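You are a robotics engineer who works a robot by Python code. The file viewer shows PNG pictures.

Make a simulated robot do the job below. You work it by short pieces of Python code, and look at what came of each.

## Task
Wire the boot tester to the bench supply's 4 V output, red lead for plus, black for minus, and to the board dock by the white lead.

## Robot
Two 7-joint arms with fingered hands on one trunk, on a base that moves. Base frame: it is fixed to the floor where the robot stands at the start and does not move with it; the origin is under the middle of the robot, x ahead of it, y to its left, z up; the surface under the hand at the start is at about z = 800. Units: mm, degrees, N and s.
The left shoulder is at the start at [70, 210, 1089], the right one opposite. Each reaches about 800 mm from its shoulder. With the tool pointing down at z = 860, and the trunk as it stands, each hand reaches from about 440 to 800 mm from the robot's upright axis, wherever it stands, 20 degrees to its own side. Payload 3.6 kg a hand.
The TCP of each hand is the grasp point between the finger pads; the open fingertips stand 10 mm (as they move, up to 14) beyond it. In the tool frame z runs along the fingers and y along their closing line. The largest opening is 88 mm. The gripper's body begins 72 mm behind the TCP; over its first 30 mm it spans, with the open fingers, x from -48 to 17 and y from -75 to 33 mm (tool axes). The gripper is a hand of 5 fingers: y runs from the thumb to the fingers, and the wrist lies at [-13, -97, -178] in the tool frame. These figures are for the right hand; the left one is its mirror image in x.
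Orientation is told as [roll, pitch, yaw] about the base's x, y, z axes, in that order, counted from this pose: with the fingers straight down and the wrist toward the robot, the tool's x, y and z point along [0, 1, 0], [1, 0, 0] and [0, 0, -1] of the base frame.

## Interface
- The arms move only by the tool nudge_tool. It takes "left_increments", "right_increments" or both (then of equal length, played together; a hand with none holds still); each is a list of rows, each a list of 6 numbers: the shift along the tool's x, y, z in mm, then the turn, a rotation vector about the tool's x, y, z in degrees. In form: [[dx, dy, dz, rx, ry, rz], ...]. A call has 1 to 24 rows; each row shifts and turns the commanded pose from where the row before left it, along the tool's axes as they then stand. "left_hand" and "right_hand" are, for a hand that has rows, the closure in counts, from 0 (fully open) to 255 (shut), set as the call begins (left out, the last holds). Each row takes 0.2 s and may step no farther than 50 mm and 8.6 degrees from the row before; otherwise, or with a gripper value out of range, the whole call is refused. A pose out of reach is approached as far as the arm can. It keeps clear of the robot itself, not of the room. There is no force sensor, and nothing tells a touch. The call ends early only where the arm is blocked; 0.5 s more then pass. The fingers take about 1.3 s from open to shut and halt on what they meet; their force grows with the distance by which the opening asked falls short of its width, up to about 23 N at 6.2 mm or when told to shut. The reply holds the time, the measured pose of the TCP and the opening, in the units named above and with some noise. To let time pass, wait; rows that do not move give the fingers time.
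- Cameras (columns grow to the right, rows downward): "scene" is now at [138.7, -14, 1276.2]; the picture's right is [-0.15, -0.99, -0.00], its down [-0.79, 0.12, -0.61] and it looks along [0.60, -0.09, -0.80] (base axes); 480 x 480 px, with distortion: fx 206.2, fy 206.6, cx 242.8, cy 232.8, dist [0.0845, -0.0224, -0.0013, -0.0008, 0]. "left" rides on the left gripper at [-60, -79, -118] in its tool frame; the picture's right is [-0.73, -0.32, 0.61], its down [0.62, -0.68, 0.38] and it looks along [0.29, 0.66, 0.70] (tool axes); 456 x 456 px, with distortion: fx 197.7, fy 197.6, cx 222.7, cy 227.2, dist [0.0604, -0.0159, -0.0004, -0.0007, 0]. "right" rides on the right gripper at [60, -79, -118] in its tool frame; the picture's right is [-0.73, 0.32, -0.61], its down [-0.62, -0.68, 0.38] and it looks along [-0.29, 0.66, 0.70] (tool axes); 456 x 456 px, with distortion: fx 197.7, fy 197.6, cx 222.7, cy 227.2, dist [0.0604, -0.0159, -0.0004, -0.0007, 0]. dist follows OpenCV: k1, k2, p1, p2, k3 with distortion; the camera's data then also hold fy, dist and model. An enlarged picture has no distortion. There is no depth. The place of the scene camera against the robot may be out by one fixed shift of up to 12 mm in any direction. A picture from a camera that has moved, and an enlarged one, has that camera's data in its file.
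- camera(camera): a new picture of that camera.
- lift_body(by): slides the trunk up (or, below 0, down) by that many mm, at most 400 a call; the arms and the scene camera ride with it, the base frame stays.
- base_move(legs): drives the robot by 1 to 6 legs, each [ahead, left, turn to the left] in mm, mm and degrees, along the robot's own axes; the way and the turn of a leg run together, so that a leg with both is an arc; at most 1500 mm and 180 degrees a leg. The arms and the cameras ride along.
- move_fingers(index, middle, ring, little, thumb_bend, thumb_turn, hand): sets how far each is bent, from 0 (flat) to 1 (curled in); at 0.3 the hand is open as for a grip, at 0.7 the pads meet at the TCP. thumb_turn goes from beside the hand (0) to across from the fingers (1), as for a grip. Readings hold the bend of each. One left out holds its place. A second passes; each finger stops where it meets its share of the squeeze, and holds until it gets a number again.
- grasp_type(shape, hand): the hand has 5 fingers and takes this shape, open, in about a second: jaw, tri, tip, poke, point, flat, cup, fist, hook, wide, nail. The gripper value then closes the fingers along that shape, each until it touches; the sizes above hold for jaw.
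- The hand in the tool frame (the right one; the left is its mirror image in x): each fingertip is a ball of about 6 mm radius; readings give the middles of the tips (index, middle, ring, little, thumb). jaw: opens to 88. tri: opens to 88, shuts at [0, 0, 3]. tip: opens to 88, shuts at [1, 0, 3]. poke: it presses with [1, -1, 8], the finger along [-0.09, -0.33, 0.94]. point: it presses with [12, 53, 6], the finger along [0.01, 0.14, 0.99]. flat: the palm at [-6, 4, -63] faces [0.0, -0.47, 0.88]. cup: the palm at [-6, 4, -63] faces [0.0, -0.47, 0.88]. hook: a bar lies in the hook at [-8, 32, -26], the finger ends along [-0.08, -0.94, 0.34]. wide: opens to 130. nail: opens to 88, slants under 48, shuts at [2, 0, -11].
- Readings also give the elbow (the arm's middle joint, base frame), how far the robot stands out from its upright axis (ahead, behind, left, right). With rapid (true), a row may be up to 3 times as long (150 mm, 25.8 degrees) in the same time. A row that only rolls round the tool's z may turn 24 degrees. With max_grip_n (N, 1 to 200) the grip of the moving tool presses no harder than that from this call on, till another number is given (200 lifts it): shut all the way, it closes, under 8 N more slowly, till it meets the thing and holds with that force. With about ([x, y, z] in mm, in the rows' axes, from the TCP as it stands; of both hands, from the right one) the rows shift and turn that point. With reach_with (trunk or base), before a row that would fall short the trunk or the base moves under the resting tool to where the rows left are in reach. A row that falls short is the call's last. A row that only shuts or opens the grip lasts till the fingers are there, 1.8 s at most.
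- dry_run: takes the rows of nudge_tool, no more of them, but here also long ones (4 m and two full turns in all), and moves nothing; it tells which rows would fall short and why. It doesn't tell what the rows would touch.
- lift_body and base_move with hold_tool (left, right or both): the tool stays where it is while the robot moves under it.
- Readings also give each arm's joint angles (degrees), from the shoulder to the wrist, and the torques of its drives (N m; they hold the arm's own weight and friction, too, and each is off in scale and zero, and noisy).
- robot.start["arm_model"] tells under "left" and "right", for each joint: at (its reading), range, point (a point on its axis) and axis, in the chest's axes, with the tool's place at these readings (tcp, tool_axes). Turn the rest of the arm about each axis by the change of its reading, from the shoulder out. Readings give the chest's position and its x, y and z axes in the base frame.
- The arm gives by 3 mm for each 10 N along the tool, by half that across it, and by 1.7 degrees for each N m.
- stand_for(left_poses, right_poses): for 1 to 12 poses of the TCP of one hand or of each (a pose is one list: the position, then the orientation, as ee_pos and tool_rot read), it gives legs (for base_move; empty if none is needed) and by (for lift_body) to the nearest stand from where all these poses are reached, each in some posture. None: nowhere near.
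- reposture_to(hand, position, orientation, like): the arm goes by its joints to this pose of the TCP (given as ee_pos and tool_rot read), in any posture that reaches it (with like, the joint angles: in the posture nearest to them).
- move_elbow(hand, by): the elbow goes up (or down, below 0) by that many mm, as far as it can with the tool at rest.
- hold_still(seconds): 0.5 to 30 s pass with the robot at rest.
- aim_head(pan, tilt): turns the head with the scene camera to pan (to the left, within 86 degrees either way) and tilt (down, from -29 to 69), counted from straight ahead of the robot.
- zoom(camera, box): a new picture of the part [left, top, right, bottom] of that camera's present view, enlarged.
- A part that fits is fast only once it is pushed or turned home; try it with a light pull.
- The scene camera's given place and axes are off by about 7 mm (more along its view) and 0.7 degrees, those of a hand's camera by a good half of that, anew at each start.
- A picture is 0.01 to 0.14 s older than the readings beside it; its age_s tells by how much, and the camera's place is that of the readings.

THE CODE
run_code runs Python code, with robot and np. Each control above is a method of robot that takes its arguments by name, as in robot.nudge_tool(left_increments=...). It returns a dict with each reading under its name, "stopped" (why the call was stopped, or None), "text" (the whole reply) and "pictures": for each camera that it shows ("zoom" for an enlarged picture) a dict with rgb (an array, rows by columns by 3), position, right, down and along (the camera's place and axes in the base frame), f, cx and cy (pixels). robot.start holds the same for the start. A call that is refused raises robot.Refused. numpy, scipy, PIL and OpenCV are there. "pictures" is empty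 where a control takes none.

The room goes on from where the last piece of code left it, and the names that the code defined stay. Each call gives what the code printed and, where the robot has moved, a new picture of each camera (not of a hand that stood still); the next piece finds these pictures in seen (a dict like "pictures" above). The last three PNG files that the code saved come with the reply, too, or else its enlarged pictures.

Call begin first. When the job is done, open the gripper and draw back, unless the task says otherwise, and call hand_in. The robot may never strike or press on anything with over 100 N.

Request:
begin()

```text
The code runs in /workdir/runs/start0.
time_s: 0.0
left_ee_pos: [551.9, 139.1, 1142.7]
left_tool_rot: [0.0, 0.1, 0.1]
left_finger_gap: 87.7
left_shape: jaw
left_bend: [0.3, 0.3, 0.3, 0.3, 0.3, 0.97]
left_fingertips: [[-5.1, 49.0, 2.0], [8.4, 50.3, 2.4], [23.1, 49.8, -0.2], [37.0, 47.8, -16.2], [0.1, -50.0, 0.6]]
left_joint angles: [128.7, 37.8, -100.1, 94.0, 90.7, -80.9, 56.1]
left_joint torques: [13.42, -2.22, 5.52, -2.9, -0.22, 0.28, -0.04]
left_elbow: [276.6, 375.7, 1248.9]
right_ee_pos: [454.2, -341.9, 1162.5]
right_tool_rot: [0.1, 0.1, 0.1]
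right_finger_gap: 87.6
right_shape: jaw
right_bend: [0.3, 0.3, 0.3, 0.3, 0.3, 0.97]
right_fingertips: [[4.7, 49.8, 1.8], [-8.6, 49.3, 3.0], [-23.4, 49.8, 0.4], [-36.0, 48.5, -16.3], [-0.3, -50.1, 1.8]]
right_joint angles: [-0.2, 121.7, 26.4, 105.9, 111.1, -69.7, 29.1]
right_joint torques: [5.29, 11.13, 7.1, -2.98, -0.09, 0.41, 0.11]
right_elbow: [97.7, -464.9, 1261.5]
trunk travel left (down, up): [-625.0, 315.0]
robot x, y, heading: [-0.7, 0.6, 0.1]
stands out: [615.0, 267.0, 445.0, 542.0]
chest position: [1.6, -1.3, 1089.3]
chest axes: [[1.0, 0.0, -0.0023], [0.0, 1.0, 0.0006], [0.0023, -0.0006, 1.0]]
head pan, tilt: [-8.7, 52.6]
at 0 s; pictures: scene, right, left
```

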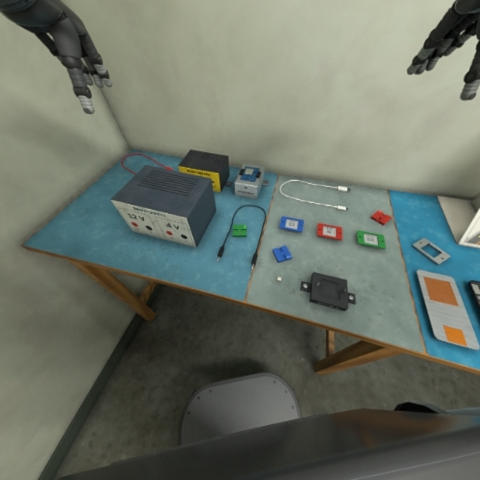

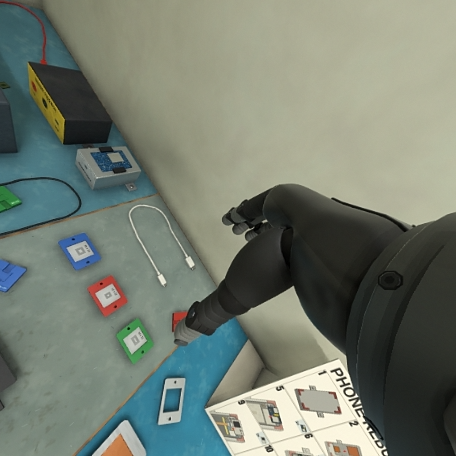

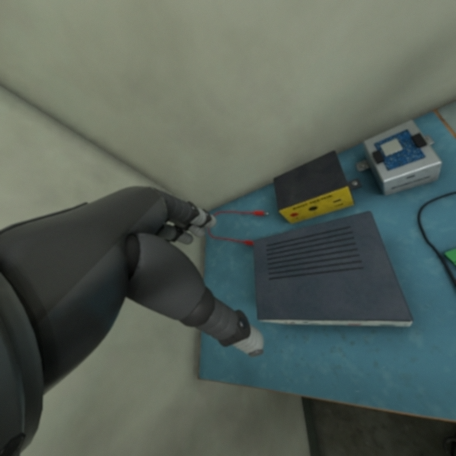

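```python
from PIL import Image
import cv2
print(robot.start.keys())
print(robot.start['arm_model'])
for k,v in robot.start['pictures'].items():
    print(k,{a:b for a,b in v.items() if a!='rgb'})
r=robot.zoom(camera='scene',box=[100,130,280,310])
Image.fromarray(r['pictures']['zoom']['rgb']).save('a.png')
print(r['text']); print({a:b for a,b in r['pictures']['zoom'].items() if a!='rgb'}, r['pictures']['zoom']['rgb'].shape)
r=robot.zoom(camera='scene',box=[170,135,280,245])
Image.fromarray(r['pictures']['zoom']['rgb']).save('b.png')
r=robot.zoom(camera='left',box=[250,100,450,300])
Image.fromarray(r['pictures']['zoom']['rgb']).save('c.png')
```

```text
dict_keys(['stopped', 'text', 'time_s', 'left_ee_pos', 'left_tool_rot', 'left_finger_gap', 'left_shape', 'left_bend', 'left_fingertips', 'left_joint angles', 'left_joint torques', 'left_elbow', 'right_ee_pos', 'right_tool_rot', 'right_finger_gap', 'right_shape', 'right_bend', 'right_fingertips', 'right_joint angles', 'right_joint torques', 'right_elbow', 'trunk travel left (down, up)', 'robot x, y, heading', 'stands out', 'chest position', 'chest axes', 'head pan, tilt', 'pictures', 'arm_model'])
{'left': {'at': [128.7, 37.78, -100.09, 93.97, 90.66, -80.89, 56.09], 'range': [[-66.0, 170.0], [-23.0, 147.0], [-147.0, 147.0], [2.0, 144.0], [-164.0, 164.0], [-81.0, 81.0], [-172.0, 172.0]], 'point': [[67.5, 143.0, 0.2], [67.5, 211.0, 0.2], [124.2, 267.4, 45.7], [273.3, 376.3, 159.2], [342.2, 316.3, 193.4], [448.3, 154.2, 234.4], [481.5, 154.2, 190.6]], 'axis': [[0.0, -1.0, 0.0006], [-0.6271, 0.0005, 0.779], [-0.6157, -0.6129, -0.4953], [0.5338, 0.1379, -0.8343], [-0.5356, 0.8186, -0.2074], [-0.6605, -0.5591, -0.5012], [-0.6044, -0.0001, 0.7966]], 'slides': [False, False, False, False, False, False, False], 'tcp': [545.8, 141.6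, 56.9], 'tool_axes': [[-0.0013, 1.0, -0.0008], [1.0, 0.0013, 0.0033], [0.0033, -0.0008, -1.0]]}, 'right': {'at': [-0.22, 121.72, 26.4, 105.85, 111.08, -69.68, 29.14], 'range': [[-66.0, 170.0], [-23.0, 147.0], [-147.0, 147.0], [2.0, 144.0], [-164.0, 164.0], [-81.0, 81.0], [-172.0, 172.0]], 'point': [[67.5, -141.7, 0.4], [67.5, -209.6, 0.4], [67.6, -287.9, 48.9], [93.9, -463.6, 172.8], [181.3, -443.0, 210.9], [352.0, -352.4, 254.2], [385.3, -352.4, 210.4]], 'axis': [[0.0, -1.0, 0.0006], [-1.0, 0.0, 0.0016], [0.0008, -0.8503, 0.5263], [-0.4434, 0.4714, 0.7623], [0.862, 0.4574, 0.2185], [0.3887, -0.8731, 0.2943], [0.6044, 0.0006, -0.7967]], 'slides': [False, False, False, False, False, False, False], 'tcp': [449.5, -339.7, 76.7], 'tool_axes': [[-0.0009, 1.0, 0.0001], [1.0, 0.0009, 0.0033], [0.0033, 0.0001, -1.0]]}}
scene {'position': array([ 138.7,  -14. , 1276.2]), 'right': array([-1.516e-01, -9.884e-01, -3.000e-04]), 'down': array([-0.7867,  0.1208, -0.6054]), 'along': array([ 0.5984, -0.0915, -0.7959]), 'f': 206.2, 'cx': 242.8, 'cy': 232.8, 'fy': 206.6, 'dist': array([ 0.0845, -0.0224, -0.0013, -0.0008,  0.    ]), 'model': 'radial', 'age_s': 0.126}
right {'position': array([ 375.2, -283.5, 1281.6]), 'right': array([ 0.3232, -0.7256,  0.6075]), 'down': array([-0.6804, -0.6243, -0.3837]), 'along': array([ 0.6577, -0.2894, -0.6955]), 'f': 197.7, 'cx': 222.7, 'cy': 227.2, 'fy': 197.6, 'dist': array([ 0.0604, -0.0159, -0.0004, -0.0007,  0.    ]), 'model': 'radial', 'age_s': 0.106}
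left {'position': array([ 472.3,   79. , 1262. ]), 'right': array([-0.325 , -0.7255, -0.6066]), 'down': array([-0.6828,  0.6238, -0.3802]), 'along': array([ 0.6543,  0.2907, -0.6981]), 'f': 197.7, 'cx': 222.7, 'cy': 227.2, 'fy': 197.6, 'dist': array([ 0.0604, -0.0159, -0.0004, -0.0007,  0.    ]), 'model': 'radial', 'age_s': 0.108}
2.72 times; it has an f, cx and cy of its own
{'position': array([ 138.7,  -14. , 1276.2]), 'right': array([-1.516e-01, -9.884e-01, -3.000e-04]), 'down': array([-0.7867,  0.1208, -0.6054]), 'along': array([ 0.5984, -0.0915, -0.7959]), 'f': 560.8, 'cx': 377.0, 'cy': 272.8, 'age_s': 0.126} (480, 480, 3)
at 0 s; pictures: a.png, b.png, c.png
```

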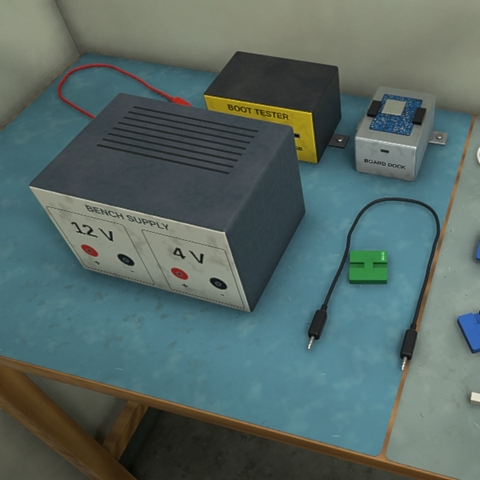

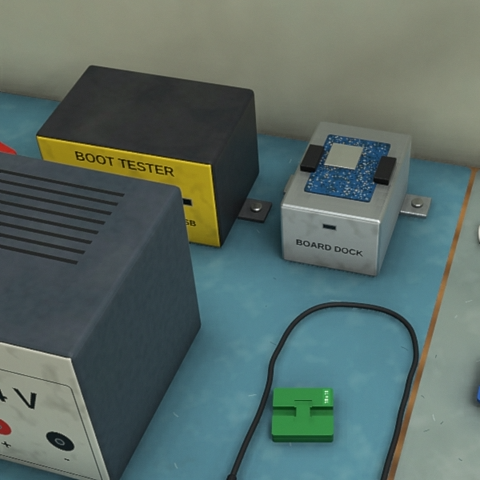

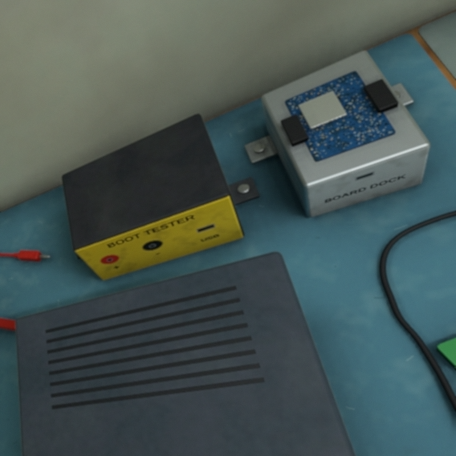

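```python
from scipy.spatial.transform import Rotation as Rot
np.set_printoptions(precision=1,suppress=True)
def K(p):
    return np.array([[p['f'],0,p['cx']],[0,p.get('fy',p['f']),p['cy']],[0,0,1.]])
def Rm(p):
    M=np.array([p['right'],p['down'],p['along']],float)
    u,s,vt=np.linalg.svd(M); return u@vt
def ray(p,u,v):
    d=p.get('dist',None)
    if d is not None:
        x=cv2.undistortPointsIter(np.array([[[u,v]]],float),K(p),np.array(d,float),None,None,(3,100,1e-9))[0,0]
    else: x=[(u-p['cx'])/p['f'],(v-p['cy'])/p['f']]
    w=Rm(p).T@np.array([x[0],x[1],1.]); return np.array(p['position'],float),w/np.linalg.norm(w)
def onz(p,u,v,z):
    o,d=ray(p,u,v); return o+d*(z-o[2])/d[2]
def onplane(p,u,v,P,n):
    o,d=ray(p,u,v); return o+d*np.dot(np.array(P)-o,n)/np.dot(d,n)
def proj(p,X):
    X=np.atleast_2d(np.array(X,float)); c=(X-p['position'])@Rm(p).T
    d=p.get('dist',None); d=np.zeros(5) if d is None else np.array(d,float)
    return cv2.projectPoints(c,np.zeros(3),np.zeros(3),K(p),d)[0][:,0]
def tri(*obs):
    A=np.zeros((3,3));b=np.zeros(3);rs=[]
    for p,u,v in obs:
        o,d=ray(p,u,v);M=np.eye(3)-np.outer(d,d);A+=M;b+=M@o;rs.append((o,M))
    X=np.linalg.solve(A,b)
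    return X,np.array([np.linalg.norm(M@(X-o)) for o,M in rs])
def zoom(cam,box,name=None,scale=1):
    p=robot.zoom(camera=cam,box=[int(b) for b in box])['pictures']['zoom']
    if name: save(p,name,scale)
    return p
def save(p,name,scale=1):
    im=Image.fromarray(p['rgb'])
    if scale!=1: im=im.resize((int(im.width*scale),int(im.height*scale)),Image.LANCZOS)
    im.save(name)
P={}
P['s0']=zoom('scene',[100,130,280,310]);P['s1']=zoom('scene',[170,135,280,245]);P['l0']=zoom('left',[250,100,450,300])
P['l1']=zoom('left',[190,170,290,270],'a.png')
P['r0']=zoom('right',[0,0,200,200],'b.png')
P['r1']=zoom('right',[100,190,210,300],'c.png')
print(tri((P['s1'],257,206),(P['l0'],244,188)))
print(tri((P['s1'],417,204),(P['l0'],403,93)))
print(tri((P['s1'],329,227),(P['l0'],364,176)))
print(tri((P['s1'],211,165),(P['l0'],231,194)))
print(tri((P['s1'],38,136),(P['l0'],76,249)))
print(tri((P['s1'],181,187),(P['l0'],280,252)))
```

```text
(array([747. , -63.1, 785.6]), array([8.2, 8.2]))
(array([ 717.9, -193.4,  798.3]), array([10.5, 10.5]))
(array([ 665.8, -110.2,  825.6]), array([8., 8.]))
(array([704.8, -28.6, 862.2]), array([8.6, 8.6]))
(array([772. , 101.3, 852.1]), array([7.9, 7.9]))
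(array([618.6,  -5.7, 909.9]), array([6.8, 6.8]))
at 0 s; pictures: a.png, b.png, c.png
```

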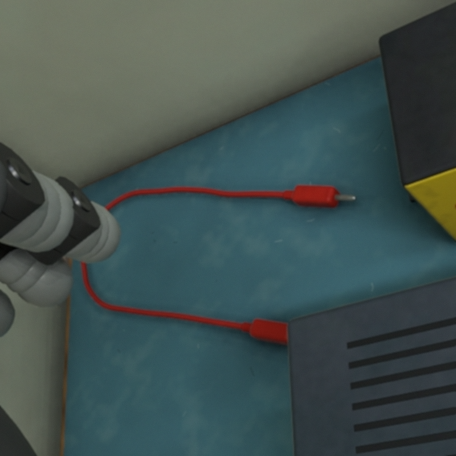

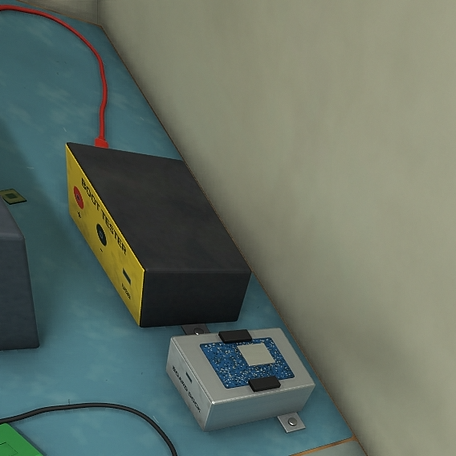

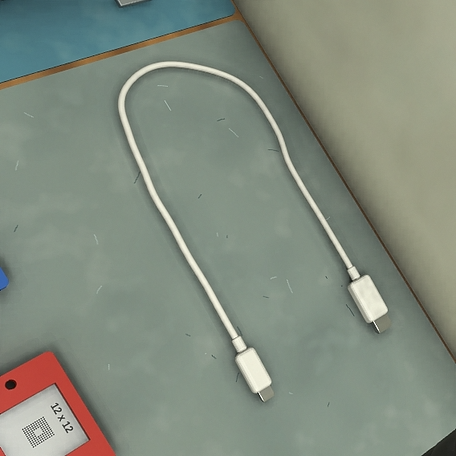

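```python
R0=np.array([[0,1,0],[1,0,0],[0,0,-1.]]).T
def rpy2R(r): return Rot.from_euler('xyz',r,degrees=True).as_matrix()@R0
def R2rpy(R): return Rot.from_matrix(R@R0.T).as_euler('xyz',degrees=True)
ST=robot.start
def upd(r):
    global ST
    if 'left_ee_pos' in r: ST=r
    if r.get('stopped'): print('STOPPED',r['stopped'])
    return r
def pose(h,r=None):
    r=r or ST
    return np.array(r[h+'_ee_pos'],float),rpy2R(r[h+'_tool_rot'])
def rows_between(p0,Ra,p1,Rb,step=30,ang=7,n=None):
    rv=Rot.from_matrix(Ra.T@Rb).as_rotvec()
    if n is None: n=max(1,int(np.ceil(max(np.linalg.norm(p1-p0)/step,np.degrees(np.linalg.norm(rv))/ang))))
    rows=[];R=Ra.copy()
    for i in range(n):
        d=R.T@((p1-p0)/n); rows.append([float(x) for x in list(d)+list(np.degrees(rv/n))]); R=R@Rot.from_rotvec(rv/n).as_matrix()
    return rows
s=robot.start['pictures']['scene']
for nm,uv in dict(fl=(24,245),f2=(247,301),f3=(425,354),bl=(132,149),b2=(279,175),b3=(389,190),blk1=(221,252),blk2=(254,260),blkU=(250,205),green=(239,231),w1=(343,189),w2=(341,208),wU=(280,188),redU=(123,160)).items():
    print(nm,onz(s,*uv,795))
l=P['l1']
for uv in [(355,198),(335,197),(295,195),(190,188),(105,208),(85,270),(105,305),(250,327),(288,333)]: print(uv,onz(l,*uv,800))
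s=P['s0']
for uv in [(250,312),(304,212),(70,265)]: print(uv,onz(s,*uv,795))
r=robot.camera(camera='scene'); print(r.keys(), r['text'])
```

```text
fl [547.4 508.3 795. ]
f2 [302.1 -48.8 795. ]
f3 [ 153.7 -375.1  795. ]
bl [987.7 308.8 795. ]
b2 [ 743.8 -241.5  795. ]
b3 [ 602.7 -578.2  795. ]
blk1 [444.5  -0.4 795. ]
blk2 [406.2 -85.  795. ]
blkU [ 609.2 -109.8  795. ]
green [508.8 -59.3 795. ]
w1 [ 633.4 -435.4  795. ]
w2 [ 550.3 -391.3  795. ]
wU [ 674.1 -227.1  795. ]
redU [914.8 330.6 795. ]
(355, 198) [830.3 126.3 800. ]
(335, 197) [841.2 136.1 800. ]
(295, 195) [864.  156.6 800. ]
(190, 188) [933.9 217.5 800. ]
(105, 208) [979.6 286.5 800. ]
(85, 270) [942.1 323.7 800. ]
(105, 305) [900.3 319.2 800. ]
(250, 327) [802.9 228.1 800. ]
(288, 333) [781.4 208.2 800. ]
(250, 312) [470.4  66.8 795. ]
(304, 212) [602.2   1.8 795. ]
(70, 265) [561.8 259.7 795. ]
dict_keys(['stopped', 'text', 'taken', 'pictures']) taken
at 0 s; pictures: none, as the robot has not moved
```

```python
import time, os
print(os.cpu_count(), cv2.__version__)
t=time.time()
p=zoom('scene',[110,190,210,260],'a.png',1.5);print(time.time()-t,p['rgb'].shape)
p=zoom('scene',[200,200,300,300],'b.png',1.5)
p=zoom('right',[0,40,80,120],'c.png',1.5)
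print(hasattr(cv2,'SIFT_create'))
```

```text
2 4.12.0
0.921931266784668 (480, 480, 3)
True
at 0 s; pictures: a.png, b.png, c.png
```

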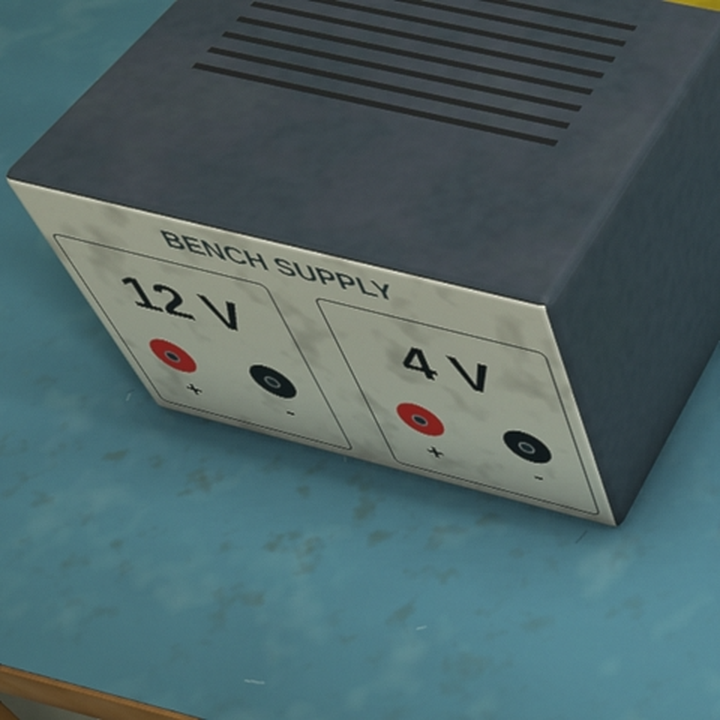

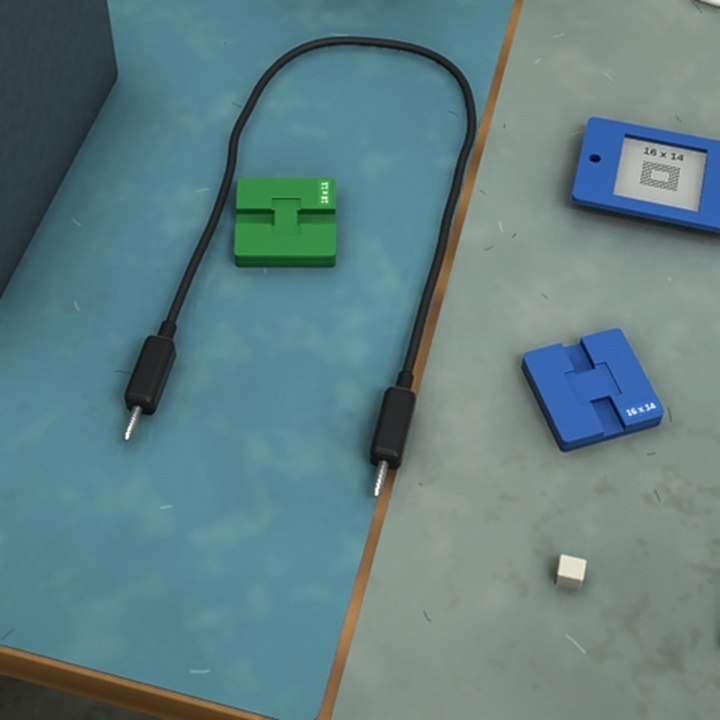

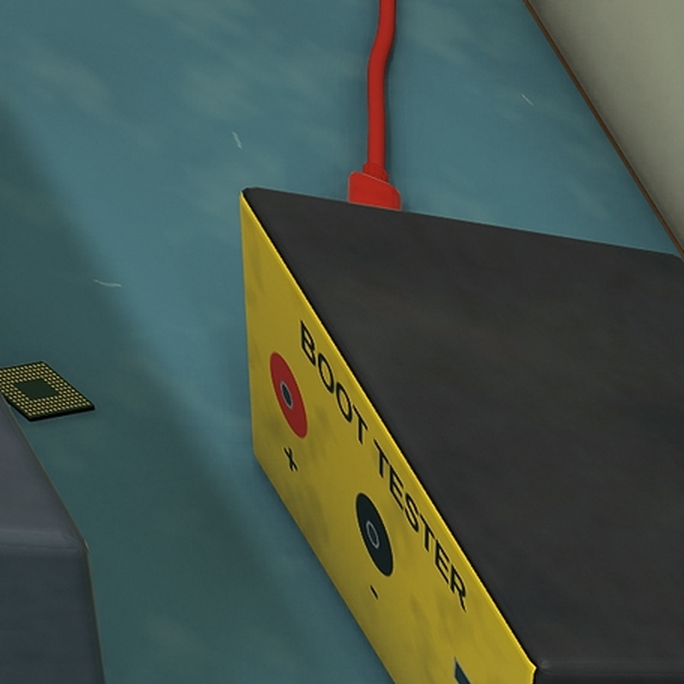

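```python
L=[]
for i in range(5):
    r=upd(robot.hold_still(seconds=0.5)); L.append(r['left_ee_pos']+r['left_tool_rot']+r['right_ee_pos']+r['right_tool_rot']+r['robot x, y, heading'])
    p=robot.camera(camera='left')['pictures']['left']; print(p['position'],p['along']*1000)
print(np.array(L))
r=upd(robot.grasp_type(shape='tri',hand='left')); print(r['text'])
r=upd(robot.aim_head(pan=10,tilt=35))
```

```text
[ 472.6   79.2 1262.2] [ 653.4  291.2 -698.8]
[ 472.1   79.1 1261.8] [ 653.6  291.2 -698.6]
[ 472.    79.  1261.8] [ 653.6  291.2 -698.6]
[ 472.    79.  1261.8] [ 653.6  291.2 -698.6]
[ 472.    79.  1261.8] [ 653.6  291.2 -698.6]
[[ 552.   139.4 1142.7    0.1    0.2    0.1  455.7 -340.9 1163.5    0.1
     0.1    0.1   -0.7    0.6    0.1]
 [ 551.5  139.2 1142.4    0.1    0.1    0.1  453.5 -340.8 1164.4    0.1
     0.1    0.1   -0.7    0.6    0.1]
 [ 551.5  139.2 1142.4    0.1    0.1    0.1  453.5 -340.8 1164.4    0.1
     0.1    0.1   -0.7    0.6    0.1]
 [ 551.5  139.2 1142.4    0.1    0.1    0.1  453.5 -340.8 1164.4    0.1
     0.1    0.1   -0.7    0.6    0.1]
 [ 551.5  139.2 1142.4    0.1    0.1    0.1  453.5 -340.8 1164.4    0.1
     0.1    0.1   -0.7    0.6    0.1]]
time_s: 3.5
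left_ee_pos: [551.4, 139.2, 1142.5]
left_tool_rot: [0.1, 0.1, 0.1]
left_finger_gap: 86.1
left_shape: tri
left_bend: [0.31, 0.3, 0.93, 0.91, 0.3, 0.97]
left_fingertips: [[-6.7, 49.2, 1.7], [7.1, 50.3, 2.7], [20.4, -5.6, -44.4], [31.2, -8.3, -45.4], [0.1, -50.0, 0.6]]
left_joint angles: [128.7, 37.8, -100.1, 94.0, 90.7, -81.0, 56.1]
left_joint torques: [13.43, -2.58, 5.47, -2.93, -0.19, 0.28, -0.04]
left_elbow: [276.0, 375.1, 1249.7]
right_ee_pos: [453.5, -340.8, 1164.4]
right_tool_rot: [0.1, 0.1, 0.1]
right_finger_gap: 87.6
right_shape: jaw
right_bend: [0.3, 0.3, 0.3, 0.3, 0.3, 0.97]
right_fingertips: [[4.7, 49.8, 1.8], [-8.6, 49.3, 3.0], [-23.4, 49.8, 0.4], [-36.0, 48.5, -16.3], [-0.3, -50.1, 1.8]]
right_joint angles: [-0.2, 121.8, 26.4, 105.8, 111.2, -69.8, 29.1]
right_joint torques: [5.1, 11.32, 6.9, -3.14, -0.06, 0.41, 0.12]
right_elbow: [99.3, -463.9, 1260.6]
trunk travel left (down, up): [-625.0, 315.0]
robot x, y, heading: [-0.7, 0.6, 0.1]
stands out: [615.0, 267.0, 445.0, 542.0]
chest position: [1.6, -1.3, 1089.3]
chest axes: [[1.0, 0.0, -0.0023], [0.0, 1.0, 0.0006], [0.0023, -0.0006, 1.0]]
head pan, tilt: [-8.7, 52.6]
at 5 s; pictures: scene
```

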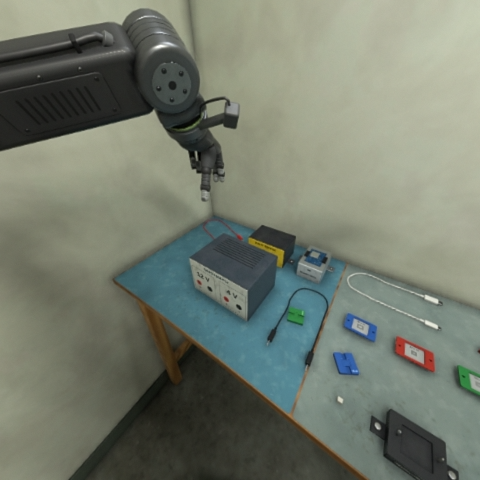

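```python
AM=robot.start['arm_model']
def fk_chest(h,q):
    m=AM[h];R=np.eye(3);t=np.zeros(3);pts=[];ax=[]
    for i in range(7):
        a=np.array(m['axis'][i]);a=a/np.linalg.norm(a);p=np.array(m['point'][i])
        pts.append(R@p+t);ax.append(R@a)
        Ri=Rot.from_rotvec(a*np.radians(q[i]-m['at'][i])).as_matrix()
        t=R@(p-Ri@p)+t;R=R@Ri
    return R@np.array(m['tcp'])+t,R@np.array(m['tool_axes']).T,np.array(pts),np.array(ax)
def chest(r=None):
    r=r or ST; return np.array(r['chest position']),np.array(r['chest axes']).T
def fk(h,q,ch=None):
    c,C=ch or chest();p,R,pts,ax=fk_chest(h,q);return C@p+c,C@R,pts@C.T+c
for h in ['left','right']:
    p,R,pts=fk(h,ST[h+'_joint angles']);print(p,R2rpy(R),ST[h+'_ee_pos'],pts)
def ik(h,p,R,q0,ch=None,iters=80):
    c,C=ch or chest();p=C.T@(np.array(p)-c);R=C.T@R
    rg=np.array(AM[h]['range']);mid=rg.mean(1);hw=(rg[:,1]-rg[:,0])/2
    q=np.array(q0,float)
    for it in range(iters):
        pp,RR,pts,ax=fk_chest(h,q)
        e=np.r_[(p-pp)/300,Rot.from_matrix(R@RR.T).as_rotvec()]
        J=np.vstack([np.cross(ax,pp-pts).T/300,ax.T])
        Ji=J.T@np.linalg.inv(J@J.T+1e-3*np.eye(6))
        s=(q-mid)/hw; g=-0.15*s**7
        dq=Ji@e+(np.eye(7)-np.linalg.pinv(J)@J)@g*(it<iters-10)
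        n=np.abs(dq).max()
        if n>0.3:dq*=0.3/n
        q=np.clip(q+np.degrees(dq),rg[:,0],rg[:,1])
    return q,np.linalg.norm(e[:3])*300+np.degrees(np.linalg.norm(e[3:])),np.min(np.minimum(q-rg[:,0],rg[:,1]-q))
zoom('scene',[130,60,280,210],'a.png',1.5)
zoom('left',[0,100,330,430],'b.png',1.5)
```

```text
[ 547.2  140.6 1144.7] [0.  0.  0.1] [551.5, 139.2, 1142.4] [[  69.1  141.7 1089.4]
 [  69.1  209.7 1089.5]
 [ 125.9  266.1 1134.9]
 [ 275.2  375.  1248.1]
 [ 344.2  315.  1282. ]
 [ 450.4  152.8 1322.7]
 [ 483.4  152.9 1278.7]]
[ 450.9 -341.  1165. ] [0.  0.1 0. ] [453.5, -340.8, 1164.4] [[  69.1 -143.  1089.5]
 [  69.1 -210.9 1089.4]
 [  69.3 -289.2 1138. ]
 [  95.8 -464.8 1262. ]
 [ 183.3 -444.2 1299.9]
 [ 354.1 -353.7 1342.9]
 [ 387.2 -353.7 1299. ]]
at 5 s; pictures: a.png, b.png
```

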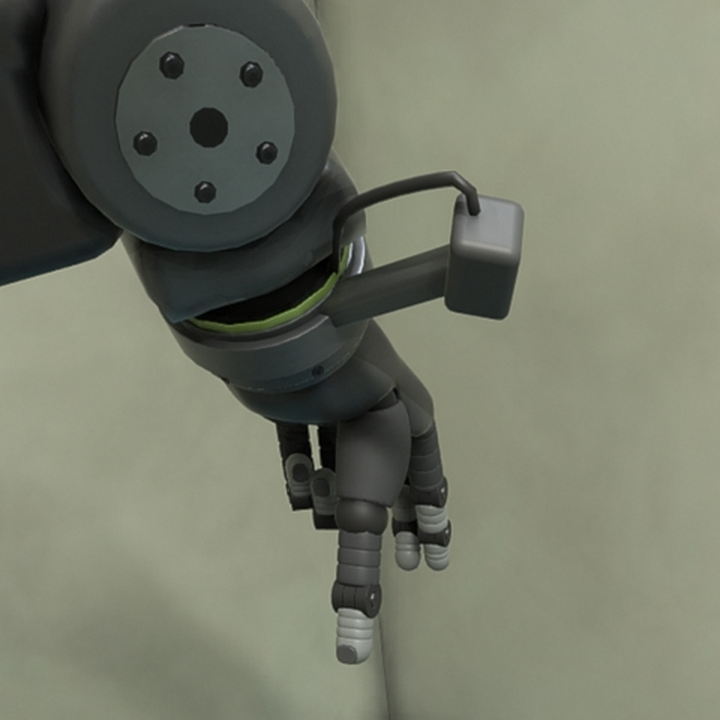

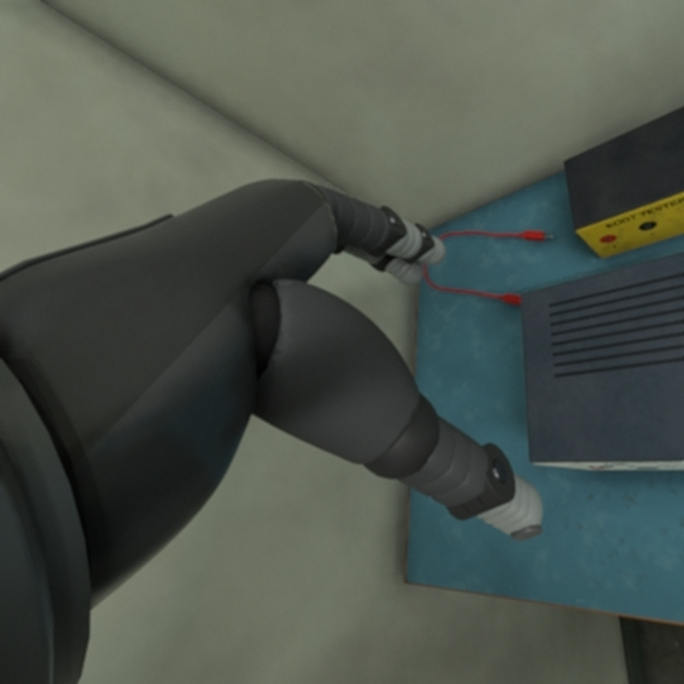

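```python
TH=-24.2
def T2B(u,v,z): 
    c,s=np.cos(np.radians(TH)),np.sin(np.radians(TH)); return np.array([c*u-s*v,s*u+c*v,z],float)
def B2T(X):
    X=np.array(X,float);c,s=np.cos(np.radians(TH)),np.sin(np.radians(TH))
    return np.stack([c*X[...,0]+s*X[...,1],-s*X[...,0]+c*X[...,1],X[...,2]],-1)
def ori(yaw,tilt=0,roll=0,h='left'):
    # yaw relative to the table; tilt: fingers lean toward index side ; roll: fingers lean toward tool +y
    R=rpy2R([0,0,yaw+TH])
    sg=-1 if h=='left' else 1
    return R@Rot.from_euler('y',sg*tilt,degrees=True).as_matrix()@Rot.from_euler('x',-roll,degrees=True).as_matrix()
def goto(h,p,R=None,step=30,ang=7,grip=None,dry=False,n=None,**kw):
    p0,Ra=pose(h); R=Ra if R is None else R
    rows=rows_between(p0,Ra,np.array(p,float),R,step,ang,n)
    if dry:
        rows=rows_between(p0,Ra,np.array(p,float),R,n=min(len(rows),24))
        return robot.dry_run(**{h+'_increments':rows})
    for i in range(0,len(rows),24):
        a={h+'_increments':rows[i:i+24]}
        if grip is not None:a[h+'_hand']=grip
        r=upd(robot.nudge_tool(**a,**kw))
        if r['stopped']:break
    p1,R1=pose(h)
    print(h,'at',B2T(p1),'err',B2T(p1-p),'ang %.1f'%np.degrees(Rot.from_matrix(R1.T@R).magnitude()),'q',r[h+'_joint angles'],'elbow',B2T(r[h+'_elbow']))
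    return r
VIEWS=[]
def capture(cam,tiles=None):
    full=robot.camera(camera=cam)['pictures'][cam];W=full['rgb'].shape[0];w=W//3
    ts=[]
    for j in range(3):
        for i in range(3):
            if tiles is None or (i,j) in tiles: ts.append(zoom(cam,[i*w,j*w,(i+1)*w,(j+1)*w]))
    VIEWS.append(dict(cam=cam,full=full,tiles=ts,st={k:v for k,v in ST.items() if k!='pictures'}));return full
LT=[(1,0),(2,0),(1,1),(2,1),(1,2),(2,2)]; RT=[(1,0),(0,0),(1,1),(0,1),(1,2),(0,2)]
capture('left',LT);capture('right',RT);capture('scene',[(1,1),(2,1),(1,2),(2,2)])
print(ori(0,20))
print(goto('left',T2B(450,350,1010),ori(0),dry=True)['text'])
```

```text
[[ 0.4  0.9 -0.1]
 [ 0.9 -0.4 -0.3]
 [-0.3  0.  -0.9]]
every row is in reach
left fingertips at the last pose, as now bent (base frame): [[594.0, 110.0, 1010.0], [601.0, 122.0, 1009.0], [555.0, 158.0, 1058.0], [558.0, 166.0, 1064.0], [507.0, 157.0, 1011.0]]
at 5 s; pictures: scene, 046_zoom.png, 047_zoom.png, 048_zoom.png
```

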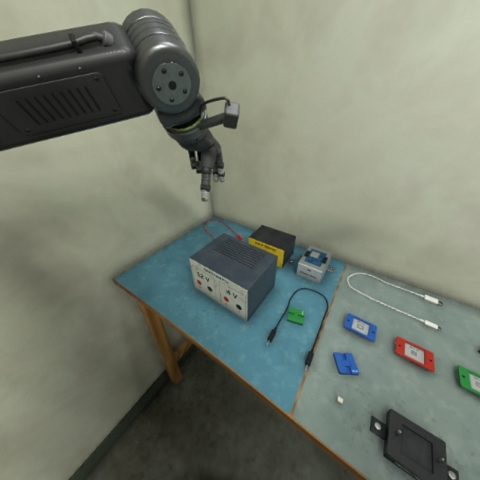

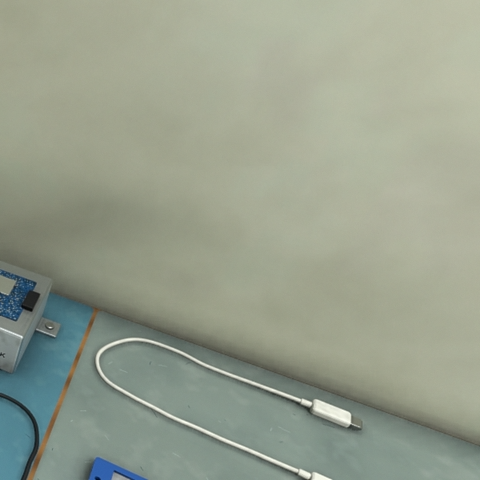

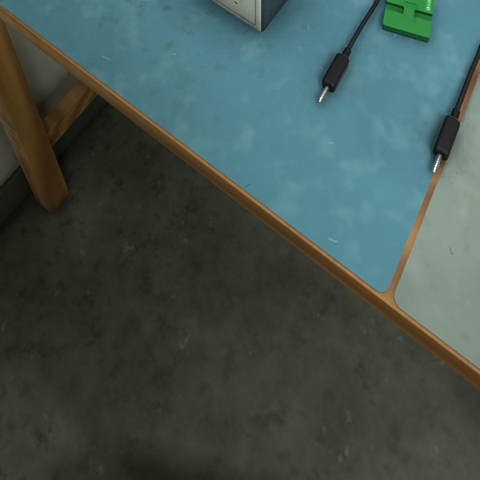

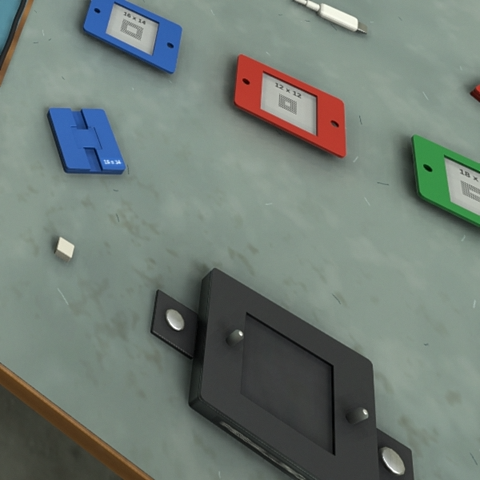

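```python
goto('left',T2B(450,350,1020),ori(0)); f=capture('left',LT); save(f,'a.png')
goto('left',T2B(500,280,1010),ori(45)); f=capture('left',LT); save(f,'b.png')
goto('left',T2B(520,330,1000),ori(80,15)); f=capture('left',LT); save(f,'c.png')
```

```text
left at [ 447.2  352.  1021.2] err [-2.8  2.   1.2] ang 0.2 q [118.7, 46.0, -106.8, 104.2, 88.7, -58.5, 37.1] elbow [  86.7  491.4 1192.5]
left at [ 500.2  277.5 1010.4] err [ 0.2 -2.5  0.4] ang 0.3 q [126.9, 15.4, -120.1, 93.0, 87.1, -72.1, 95.3] elbow [ 184.6  376.7 1258. ]
left at [521.9 331.4 999.5] err [ 1.9  1.4 -0.5] ang 0.2 q [126.6, 12.6, -127.8, 86.8, 88.8, -74.6, 128.6] elbow [ 191.8  368.2 1256. ]
at 11 s; pictures: scene, left, a.png, b.png, c.png
```

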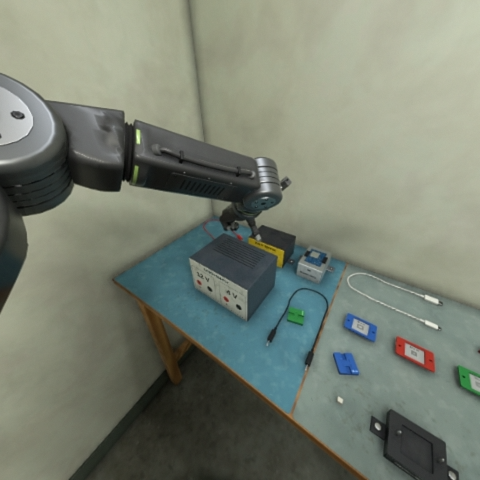

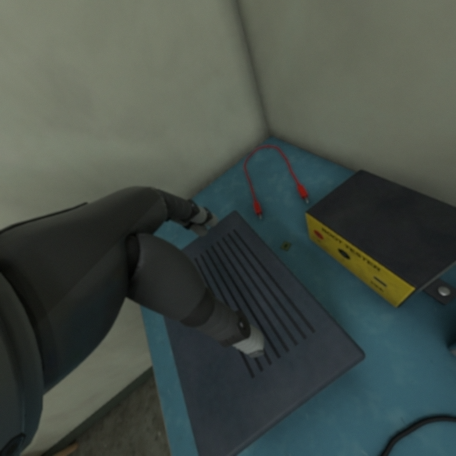

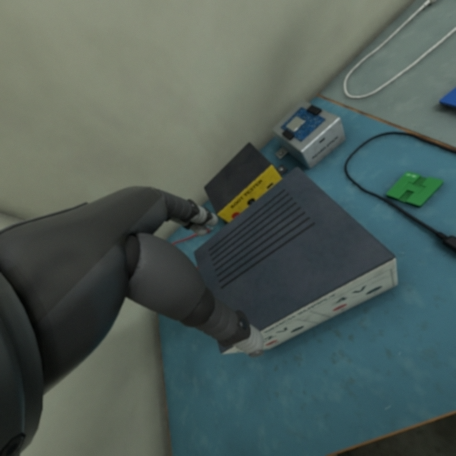

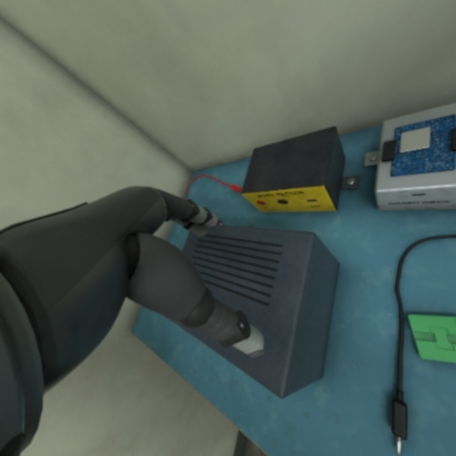

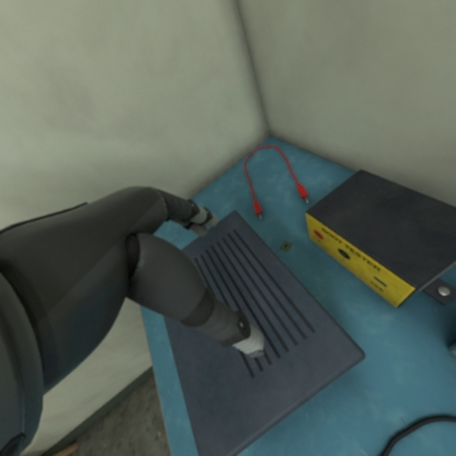

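```python
CMD={h:pose(h) for h in ['left','right']}
LOG=[]
def goto(h,p,R=None,step=30,ang=7,grip=None,dry=False,n=None,quiet=False,**kw):
    p0,Ra=CMD[h]; R=Ra if R is None else R; p=np.array(p,float)
    rows=rows_between(p0,Ra,p,R,step,ang,n)
    if dry:
        rows=rows_between(p0,Ra,p,R,n=min(len(rows),24))
        return robot.dry_run(**{h+'_increments':rows})['text']
    for i in range(0,len(rows),24):
        a={h+'_increments':rows[i:i+24]}
        if grip is not None:a[h+'_hand']=int(grip)
        r=upd(robot.nudge_tool(**a,**kw))
        if r['stopped']:break
    p1,R1=pose(h)
    if r['stopped']: CMD[h]=(p1,R1); print(r['text'][:400])
    else: CMD[h]=(p,R)
    e=np.degrees(Rot.from_matrix(R1@R.T).as_rotvec())
    LOG.append((h,p,R,p1,R1,r[h+'_joint angles']))
    pf,Rf,_=fk(h,r[h+'_joint angles'])
    if not quiet: print(h,'at',B2T(p1),'err',B2T(p1-p),'ang',B2T(e),'fk-cmd',B2T(pf-p),'gap',r[h+'_finger_gap'],'q',r[h+'_joint angles'],'elb',B2T(r[h+'_elbow']))
    return r
def capture(cam,tiles=None):
    full=robot.camera(camera=cam)['pictures'][cam];W=full['rgb'].shape[0];w=W//3
    ts=[]
    for j in range(3):
        for i in range(3):
            if tiles is None or (i,j) in tiles: ts.append(zoom(cam,[i*w,j*w,(i+1)*w,(j+1)*w]))
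    VIEWS.append(dict(cam=cam,full=full,tiles=ts,st={k:v for k,v in ST.items() if k!='pictures'},cmd=CMD.get(cam)));return full
goto('left',T2B(560,380,1000),ori(40,10)); f=capture('left',LT); save(f,'a.png')
goto('left',T2B(540,230,980),ori(60,10)); f=capture('left',LT); save(f,'b.png')
goto('left',T2B(480,150,960),ori(20,10)); f=capture('left',LT); save(f,'c.png')
```

```text
left at [ 559.3  379.6 1001. ] err [-0.7 -0.4  1. ] ang [ 0.3 -0.1 -0.3] fk-cmd [-2.9  0.   2.4] gap 86.1 q [118.5, 24.6, -120.8, 78.5, 85.9, -55.6, 76.2] elb [ 172.2  422.6 1212.8]
left at [538.9 227.  980.1] err [-1.1 -3.   0.1] ang [ 0.3  0.1 -0.1] fk-cmd [-2.7 -2.6  1.5] gap 86.1 q [122.2, 4.4, -120.8, 85.0, 86.5, -72.5, 117.4] elb [ 225.5  330.1 1239.5]
left at [478.8 150.4 961.5] err [-1.2  0.4  1.5] ang [ 0.4 -0.2 -0.2] fk-cmd [-3.9  0.2  2.3] gap 86.1 q [120.5, 14.2, -114.1, 107.7, 73.4, -57.6, 100.9] elb [ 202.9  376.2 1231.5]
at 16 s; pictures: scene, left, a.png, b.png, c.png
```

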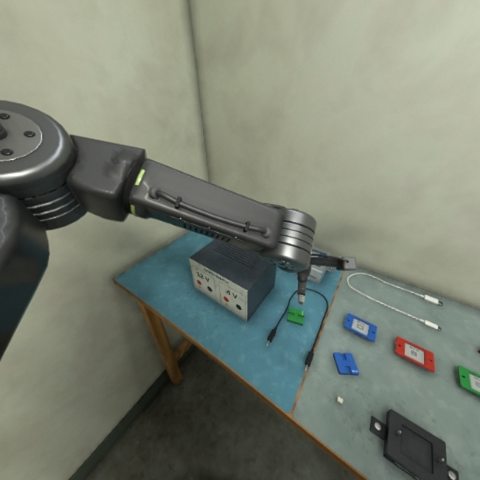

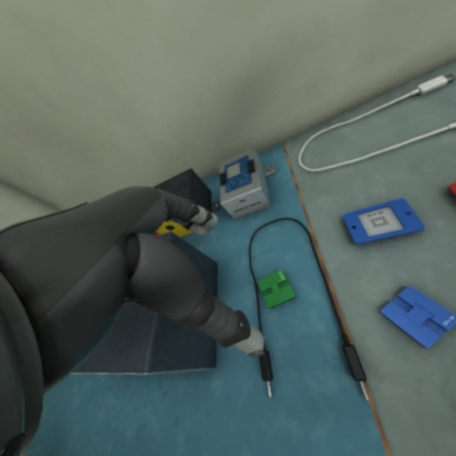

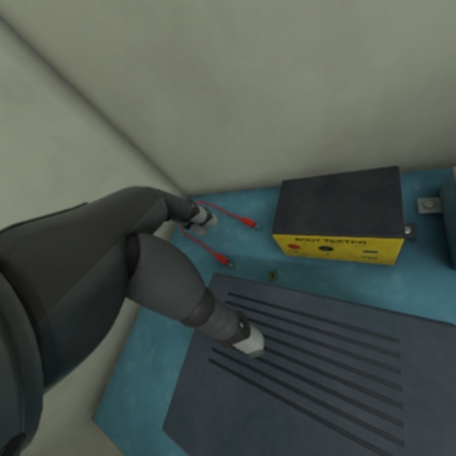

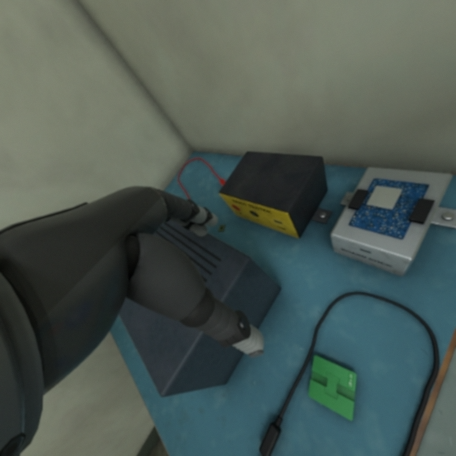

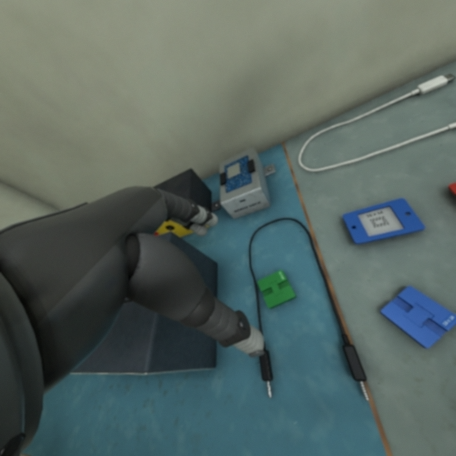

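```python
goto('left',T2B(400,220,960),ori(-20,0)); f=capture('left',LT); save(f,'a.png')
goto('left',T2B(340,300,960),ori(30,10)); f=capture('left',LT); save(f,'b.png')
goto('left',T2B(400,200,960),ori(70,20)); f=capture('left',LT); save(f,'c.png')
```

```text
left at [399.5 219.3 961.2] err [-0.5 -0.7  1.2] ang [-0.2 -0.5 -0.4] fk-cmd [-3.  -0.   2.2] gap 86.1 q [124.9, 37.2, -119.3, 122.6, 82.3, -40.9, 46.8] elb [ 109.5  461.6 1226.6]
left at [338.9 301.2 960.5] err [-1.1  1.2  0.5] ang [-0.2 -0.  -0.2] fk-cmd [-2.2 -1.5  1.1] gap 86.1 q [129.9, 51.9, -123.2, 138.6, 65.7, -64.1, 101.7] elb [  40.7  498.9 1214.2]
left at [398.8 200.9 960.2] err [-1.2  0.9  0.2] ang [ 0.   0.  -0.3] fk-cmd [-3.5  0.4  1.1] gap 86.1 q [133.8, 10.5, -122.0, 124.6, 81.0, -74.6, 161.7] elb [ 176.1  343.9 1288.3]
at 21 s; pictures: scene, left, a.png, b.png, c.png
```

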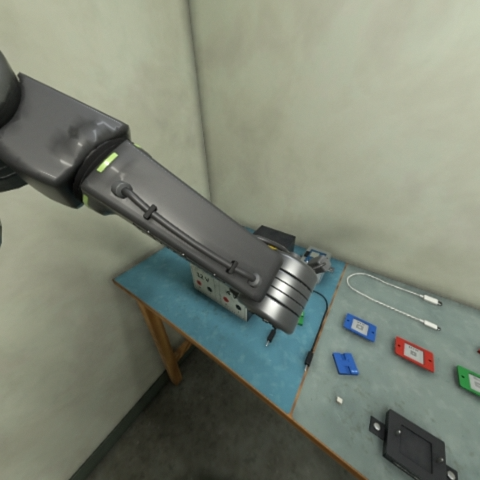

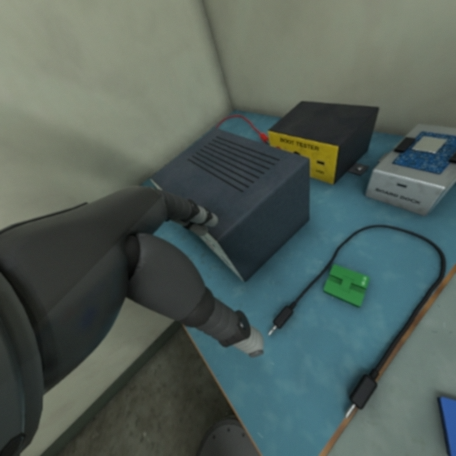

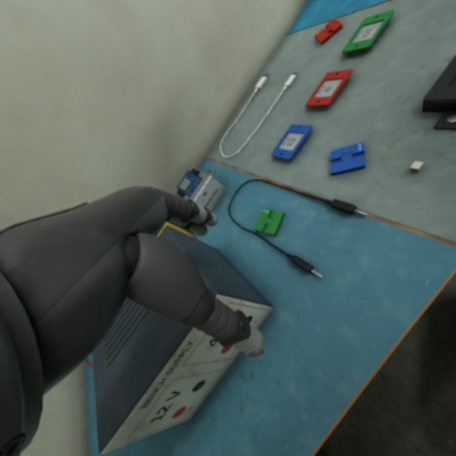

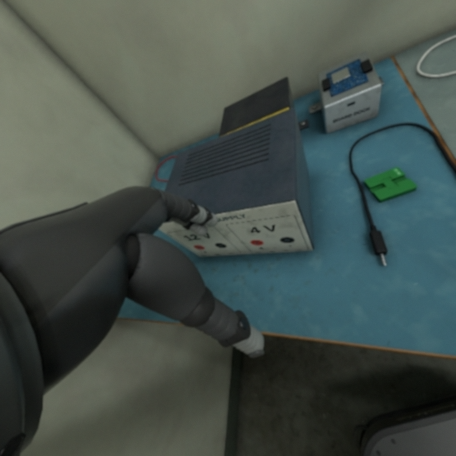

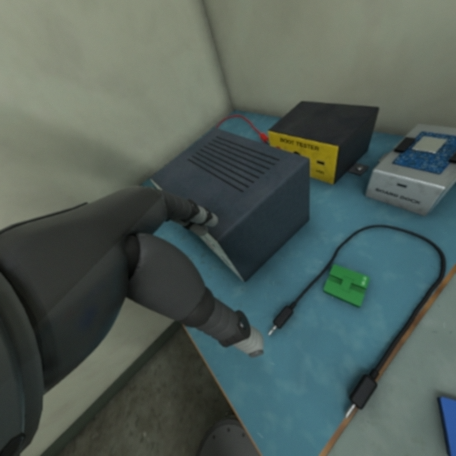

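```python
from scipy.optimize import least_squares
from scipy.sparse import lil_matrix
def warp(pics,O,ex,ey,nx,ny,res):
    gx,gy=np.meshgrid(np.arange(nx)*res,np.arange(ny)*res)
    X=np.array(O)+gx[...,None]*np.array(ex)+gy[...,None]*np.array(ey)
    out=np.zeros((ny,nx,3),np.uint8);m=np.zeros((ny,nx),bool)
    for p in pics:
        c=(X-p['position'])@Rm(p).T; zc=np.maximum(c[...,2],1e-3)
        x=c[...,0]/zc;y=c[...,1]/zc
        if p.get('dist') is not None:
            k1,k2,p1,p2,_=p['dist'];r2=np.minimum(x*x+y*y,4);f=1+k1*r2+k2*r2*r2
            x,y=x*f+2*p1*x*y+p2*(r2+2*x*x),y*f+p1*(r2+2*y*y)+2*p2*x*y
        u=(x*p['f']+p['cx']).astype(np.float32);v=(y*p.get('fy',p['f'])+p['cy']).astype(np.float32)
        H,W=p['rgb'].shape[:2];ok=(c[...,2]>1)&(u>=0)&(v>=0)&(u<=W-1)&(v<=H-1)
        im=cv2.remap(p['rgb'],u,v,cv2.INTER_CUBIC);out[ok]=im[ok];m|=ok
    return out,m
EU=T2B(1,0,0);EV=T2B(0,1,0);EZ=np.array([0,0,1.])
RES=0.5
def feats(V,z=795):
    O=T2B(800,700,z)
    im,m=warp([V['full']]+V['tiles'],O,-EV,-EU,2000,1020,RES)
    g=cv2.cvtColor(im,cv2.COLOR_RGB2GRAY).astype(np.float32)
    g=cv2.GaussianBlur(g,(0,0),0.8); b=cv2.GaussianBlur(g,(0,0),25)
    g=np.clip(128+200*(g-b)/(b+20),0,255).astype(np.uint8)
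    kp,de=cv2.SIFT_create(nfeatures=5000,contrastThreshold=0.012).detectAndCompute(g,cv2.erode(m.astype(np.uint8),np.ones((15,15))))
    xy=np.array([k.pt for k in kp]);X=O-xy[:,:1]*RES*EV-xy[:,1:]*RES*EU
    c=(X-V['full']['position'])@Rm(V['full']).T
    V['xy']=xy*RES;V['de']=de;V['n']=c[:,:2]/c[:,2:];V['ang']=np.array([k.angle for k in kp]);V['ortho']=im
for V in VIEWS: feats(V)
def match(A,B,gate=30):
    ms=cv2.BFMatcher().knnMatch(A['de'],B['de'],k=2)
    ms=[(m.queryIdx,m.trainIdx) for m,n in ms if m.distance<0.8*n.distance and np.linalg.norm(A['xy'][m.queryIdx]-B['xy'][m.trainIdx])<gate and abs((A['ang'][m.queryIdx]-B['ang'][m.trainIdx]+180)%360-180)<25]
    if len(ms)<10:return []
    ms=np.array(ms);H,inl=cv2.findHomography(A['xy'][ms[:,0]],B['xy'][ms[:,1]],cv2.RANSAC,0.8)
    if inl is None or inl.sum()<10:return []
    return ms[inl[:,0]>0]
MATCH={}
for i in range(len(VIEWS)):
    for j in range(i):
        MATCH[j,i]=match(VIEWS[j],VIEWS[i])
    print(i,VIEWS[i]['cam'],[len(MATCH[j,i]) for j in range(i)])
Image.fromarray(VIEWS[8]['ortho']).resize((1000,510)).save('a.png')
```

```text
0 left []
1 right [0]
2 scene [60, 24]
3 left [95, 0, 67]
4 left [150, 10, 19, 0]
5 left [23, 12, 0, 0, 15]
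6 left [48, 0, 0, 0, 0, 50]
7 left [195, 253, 32, 0, 412, 14, 0]
8 left [0, 26, 79, 32, 0, 0, 0, 10]
9 left [21, 17, 91, 30, 12, 0, 0, 0, 34]
10 left [27, 0, 59, 39, 12, 0, 0, 10, 18, 86]
11 left [0, 10, 50, 21, 20, 0, 0, 19, 124, 21, 24]
at 21 s; pictures: a.png
```

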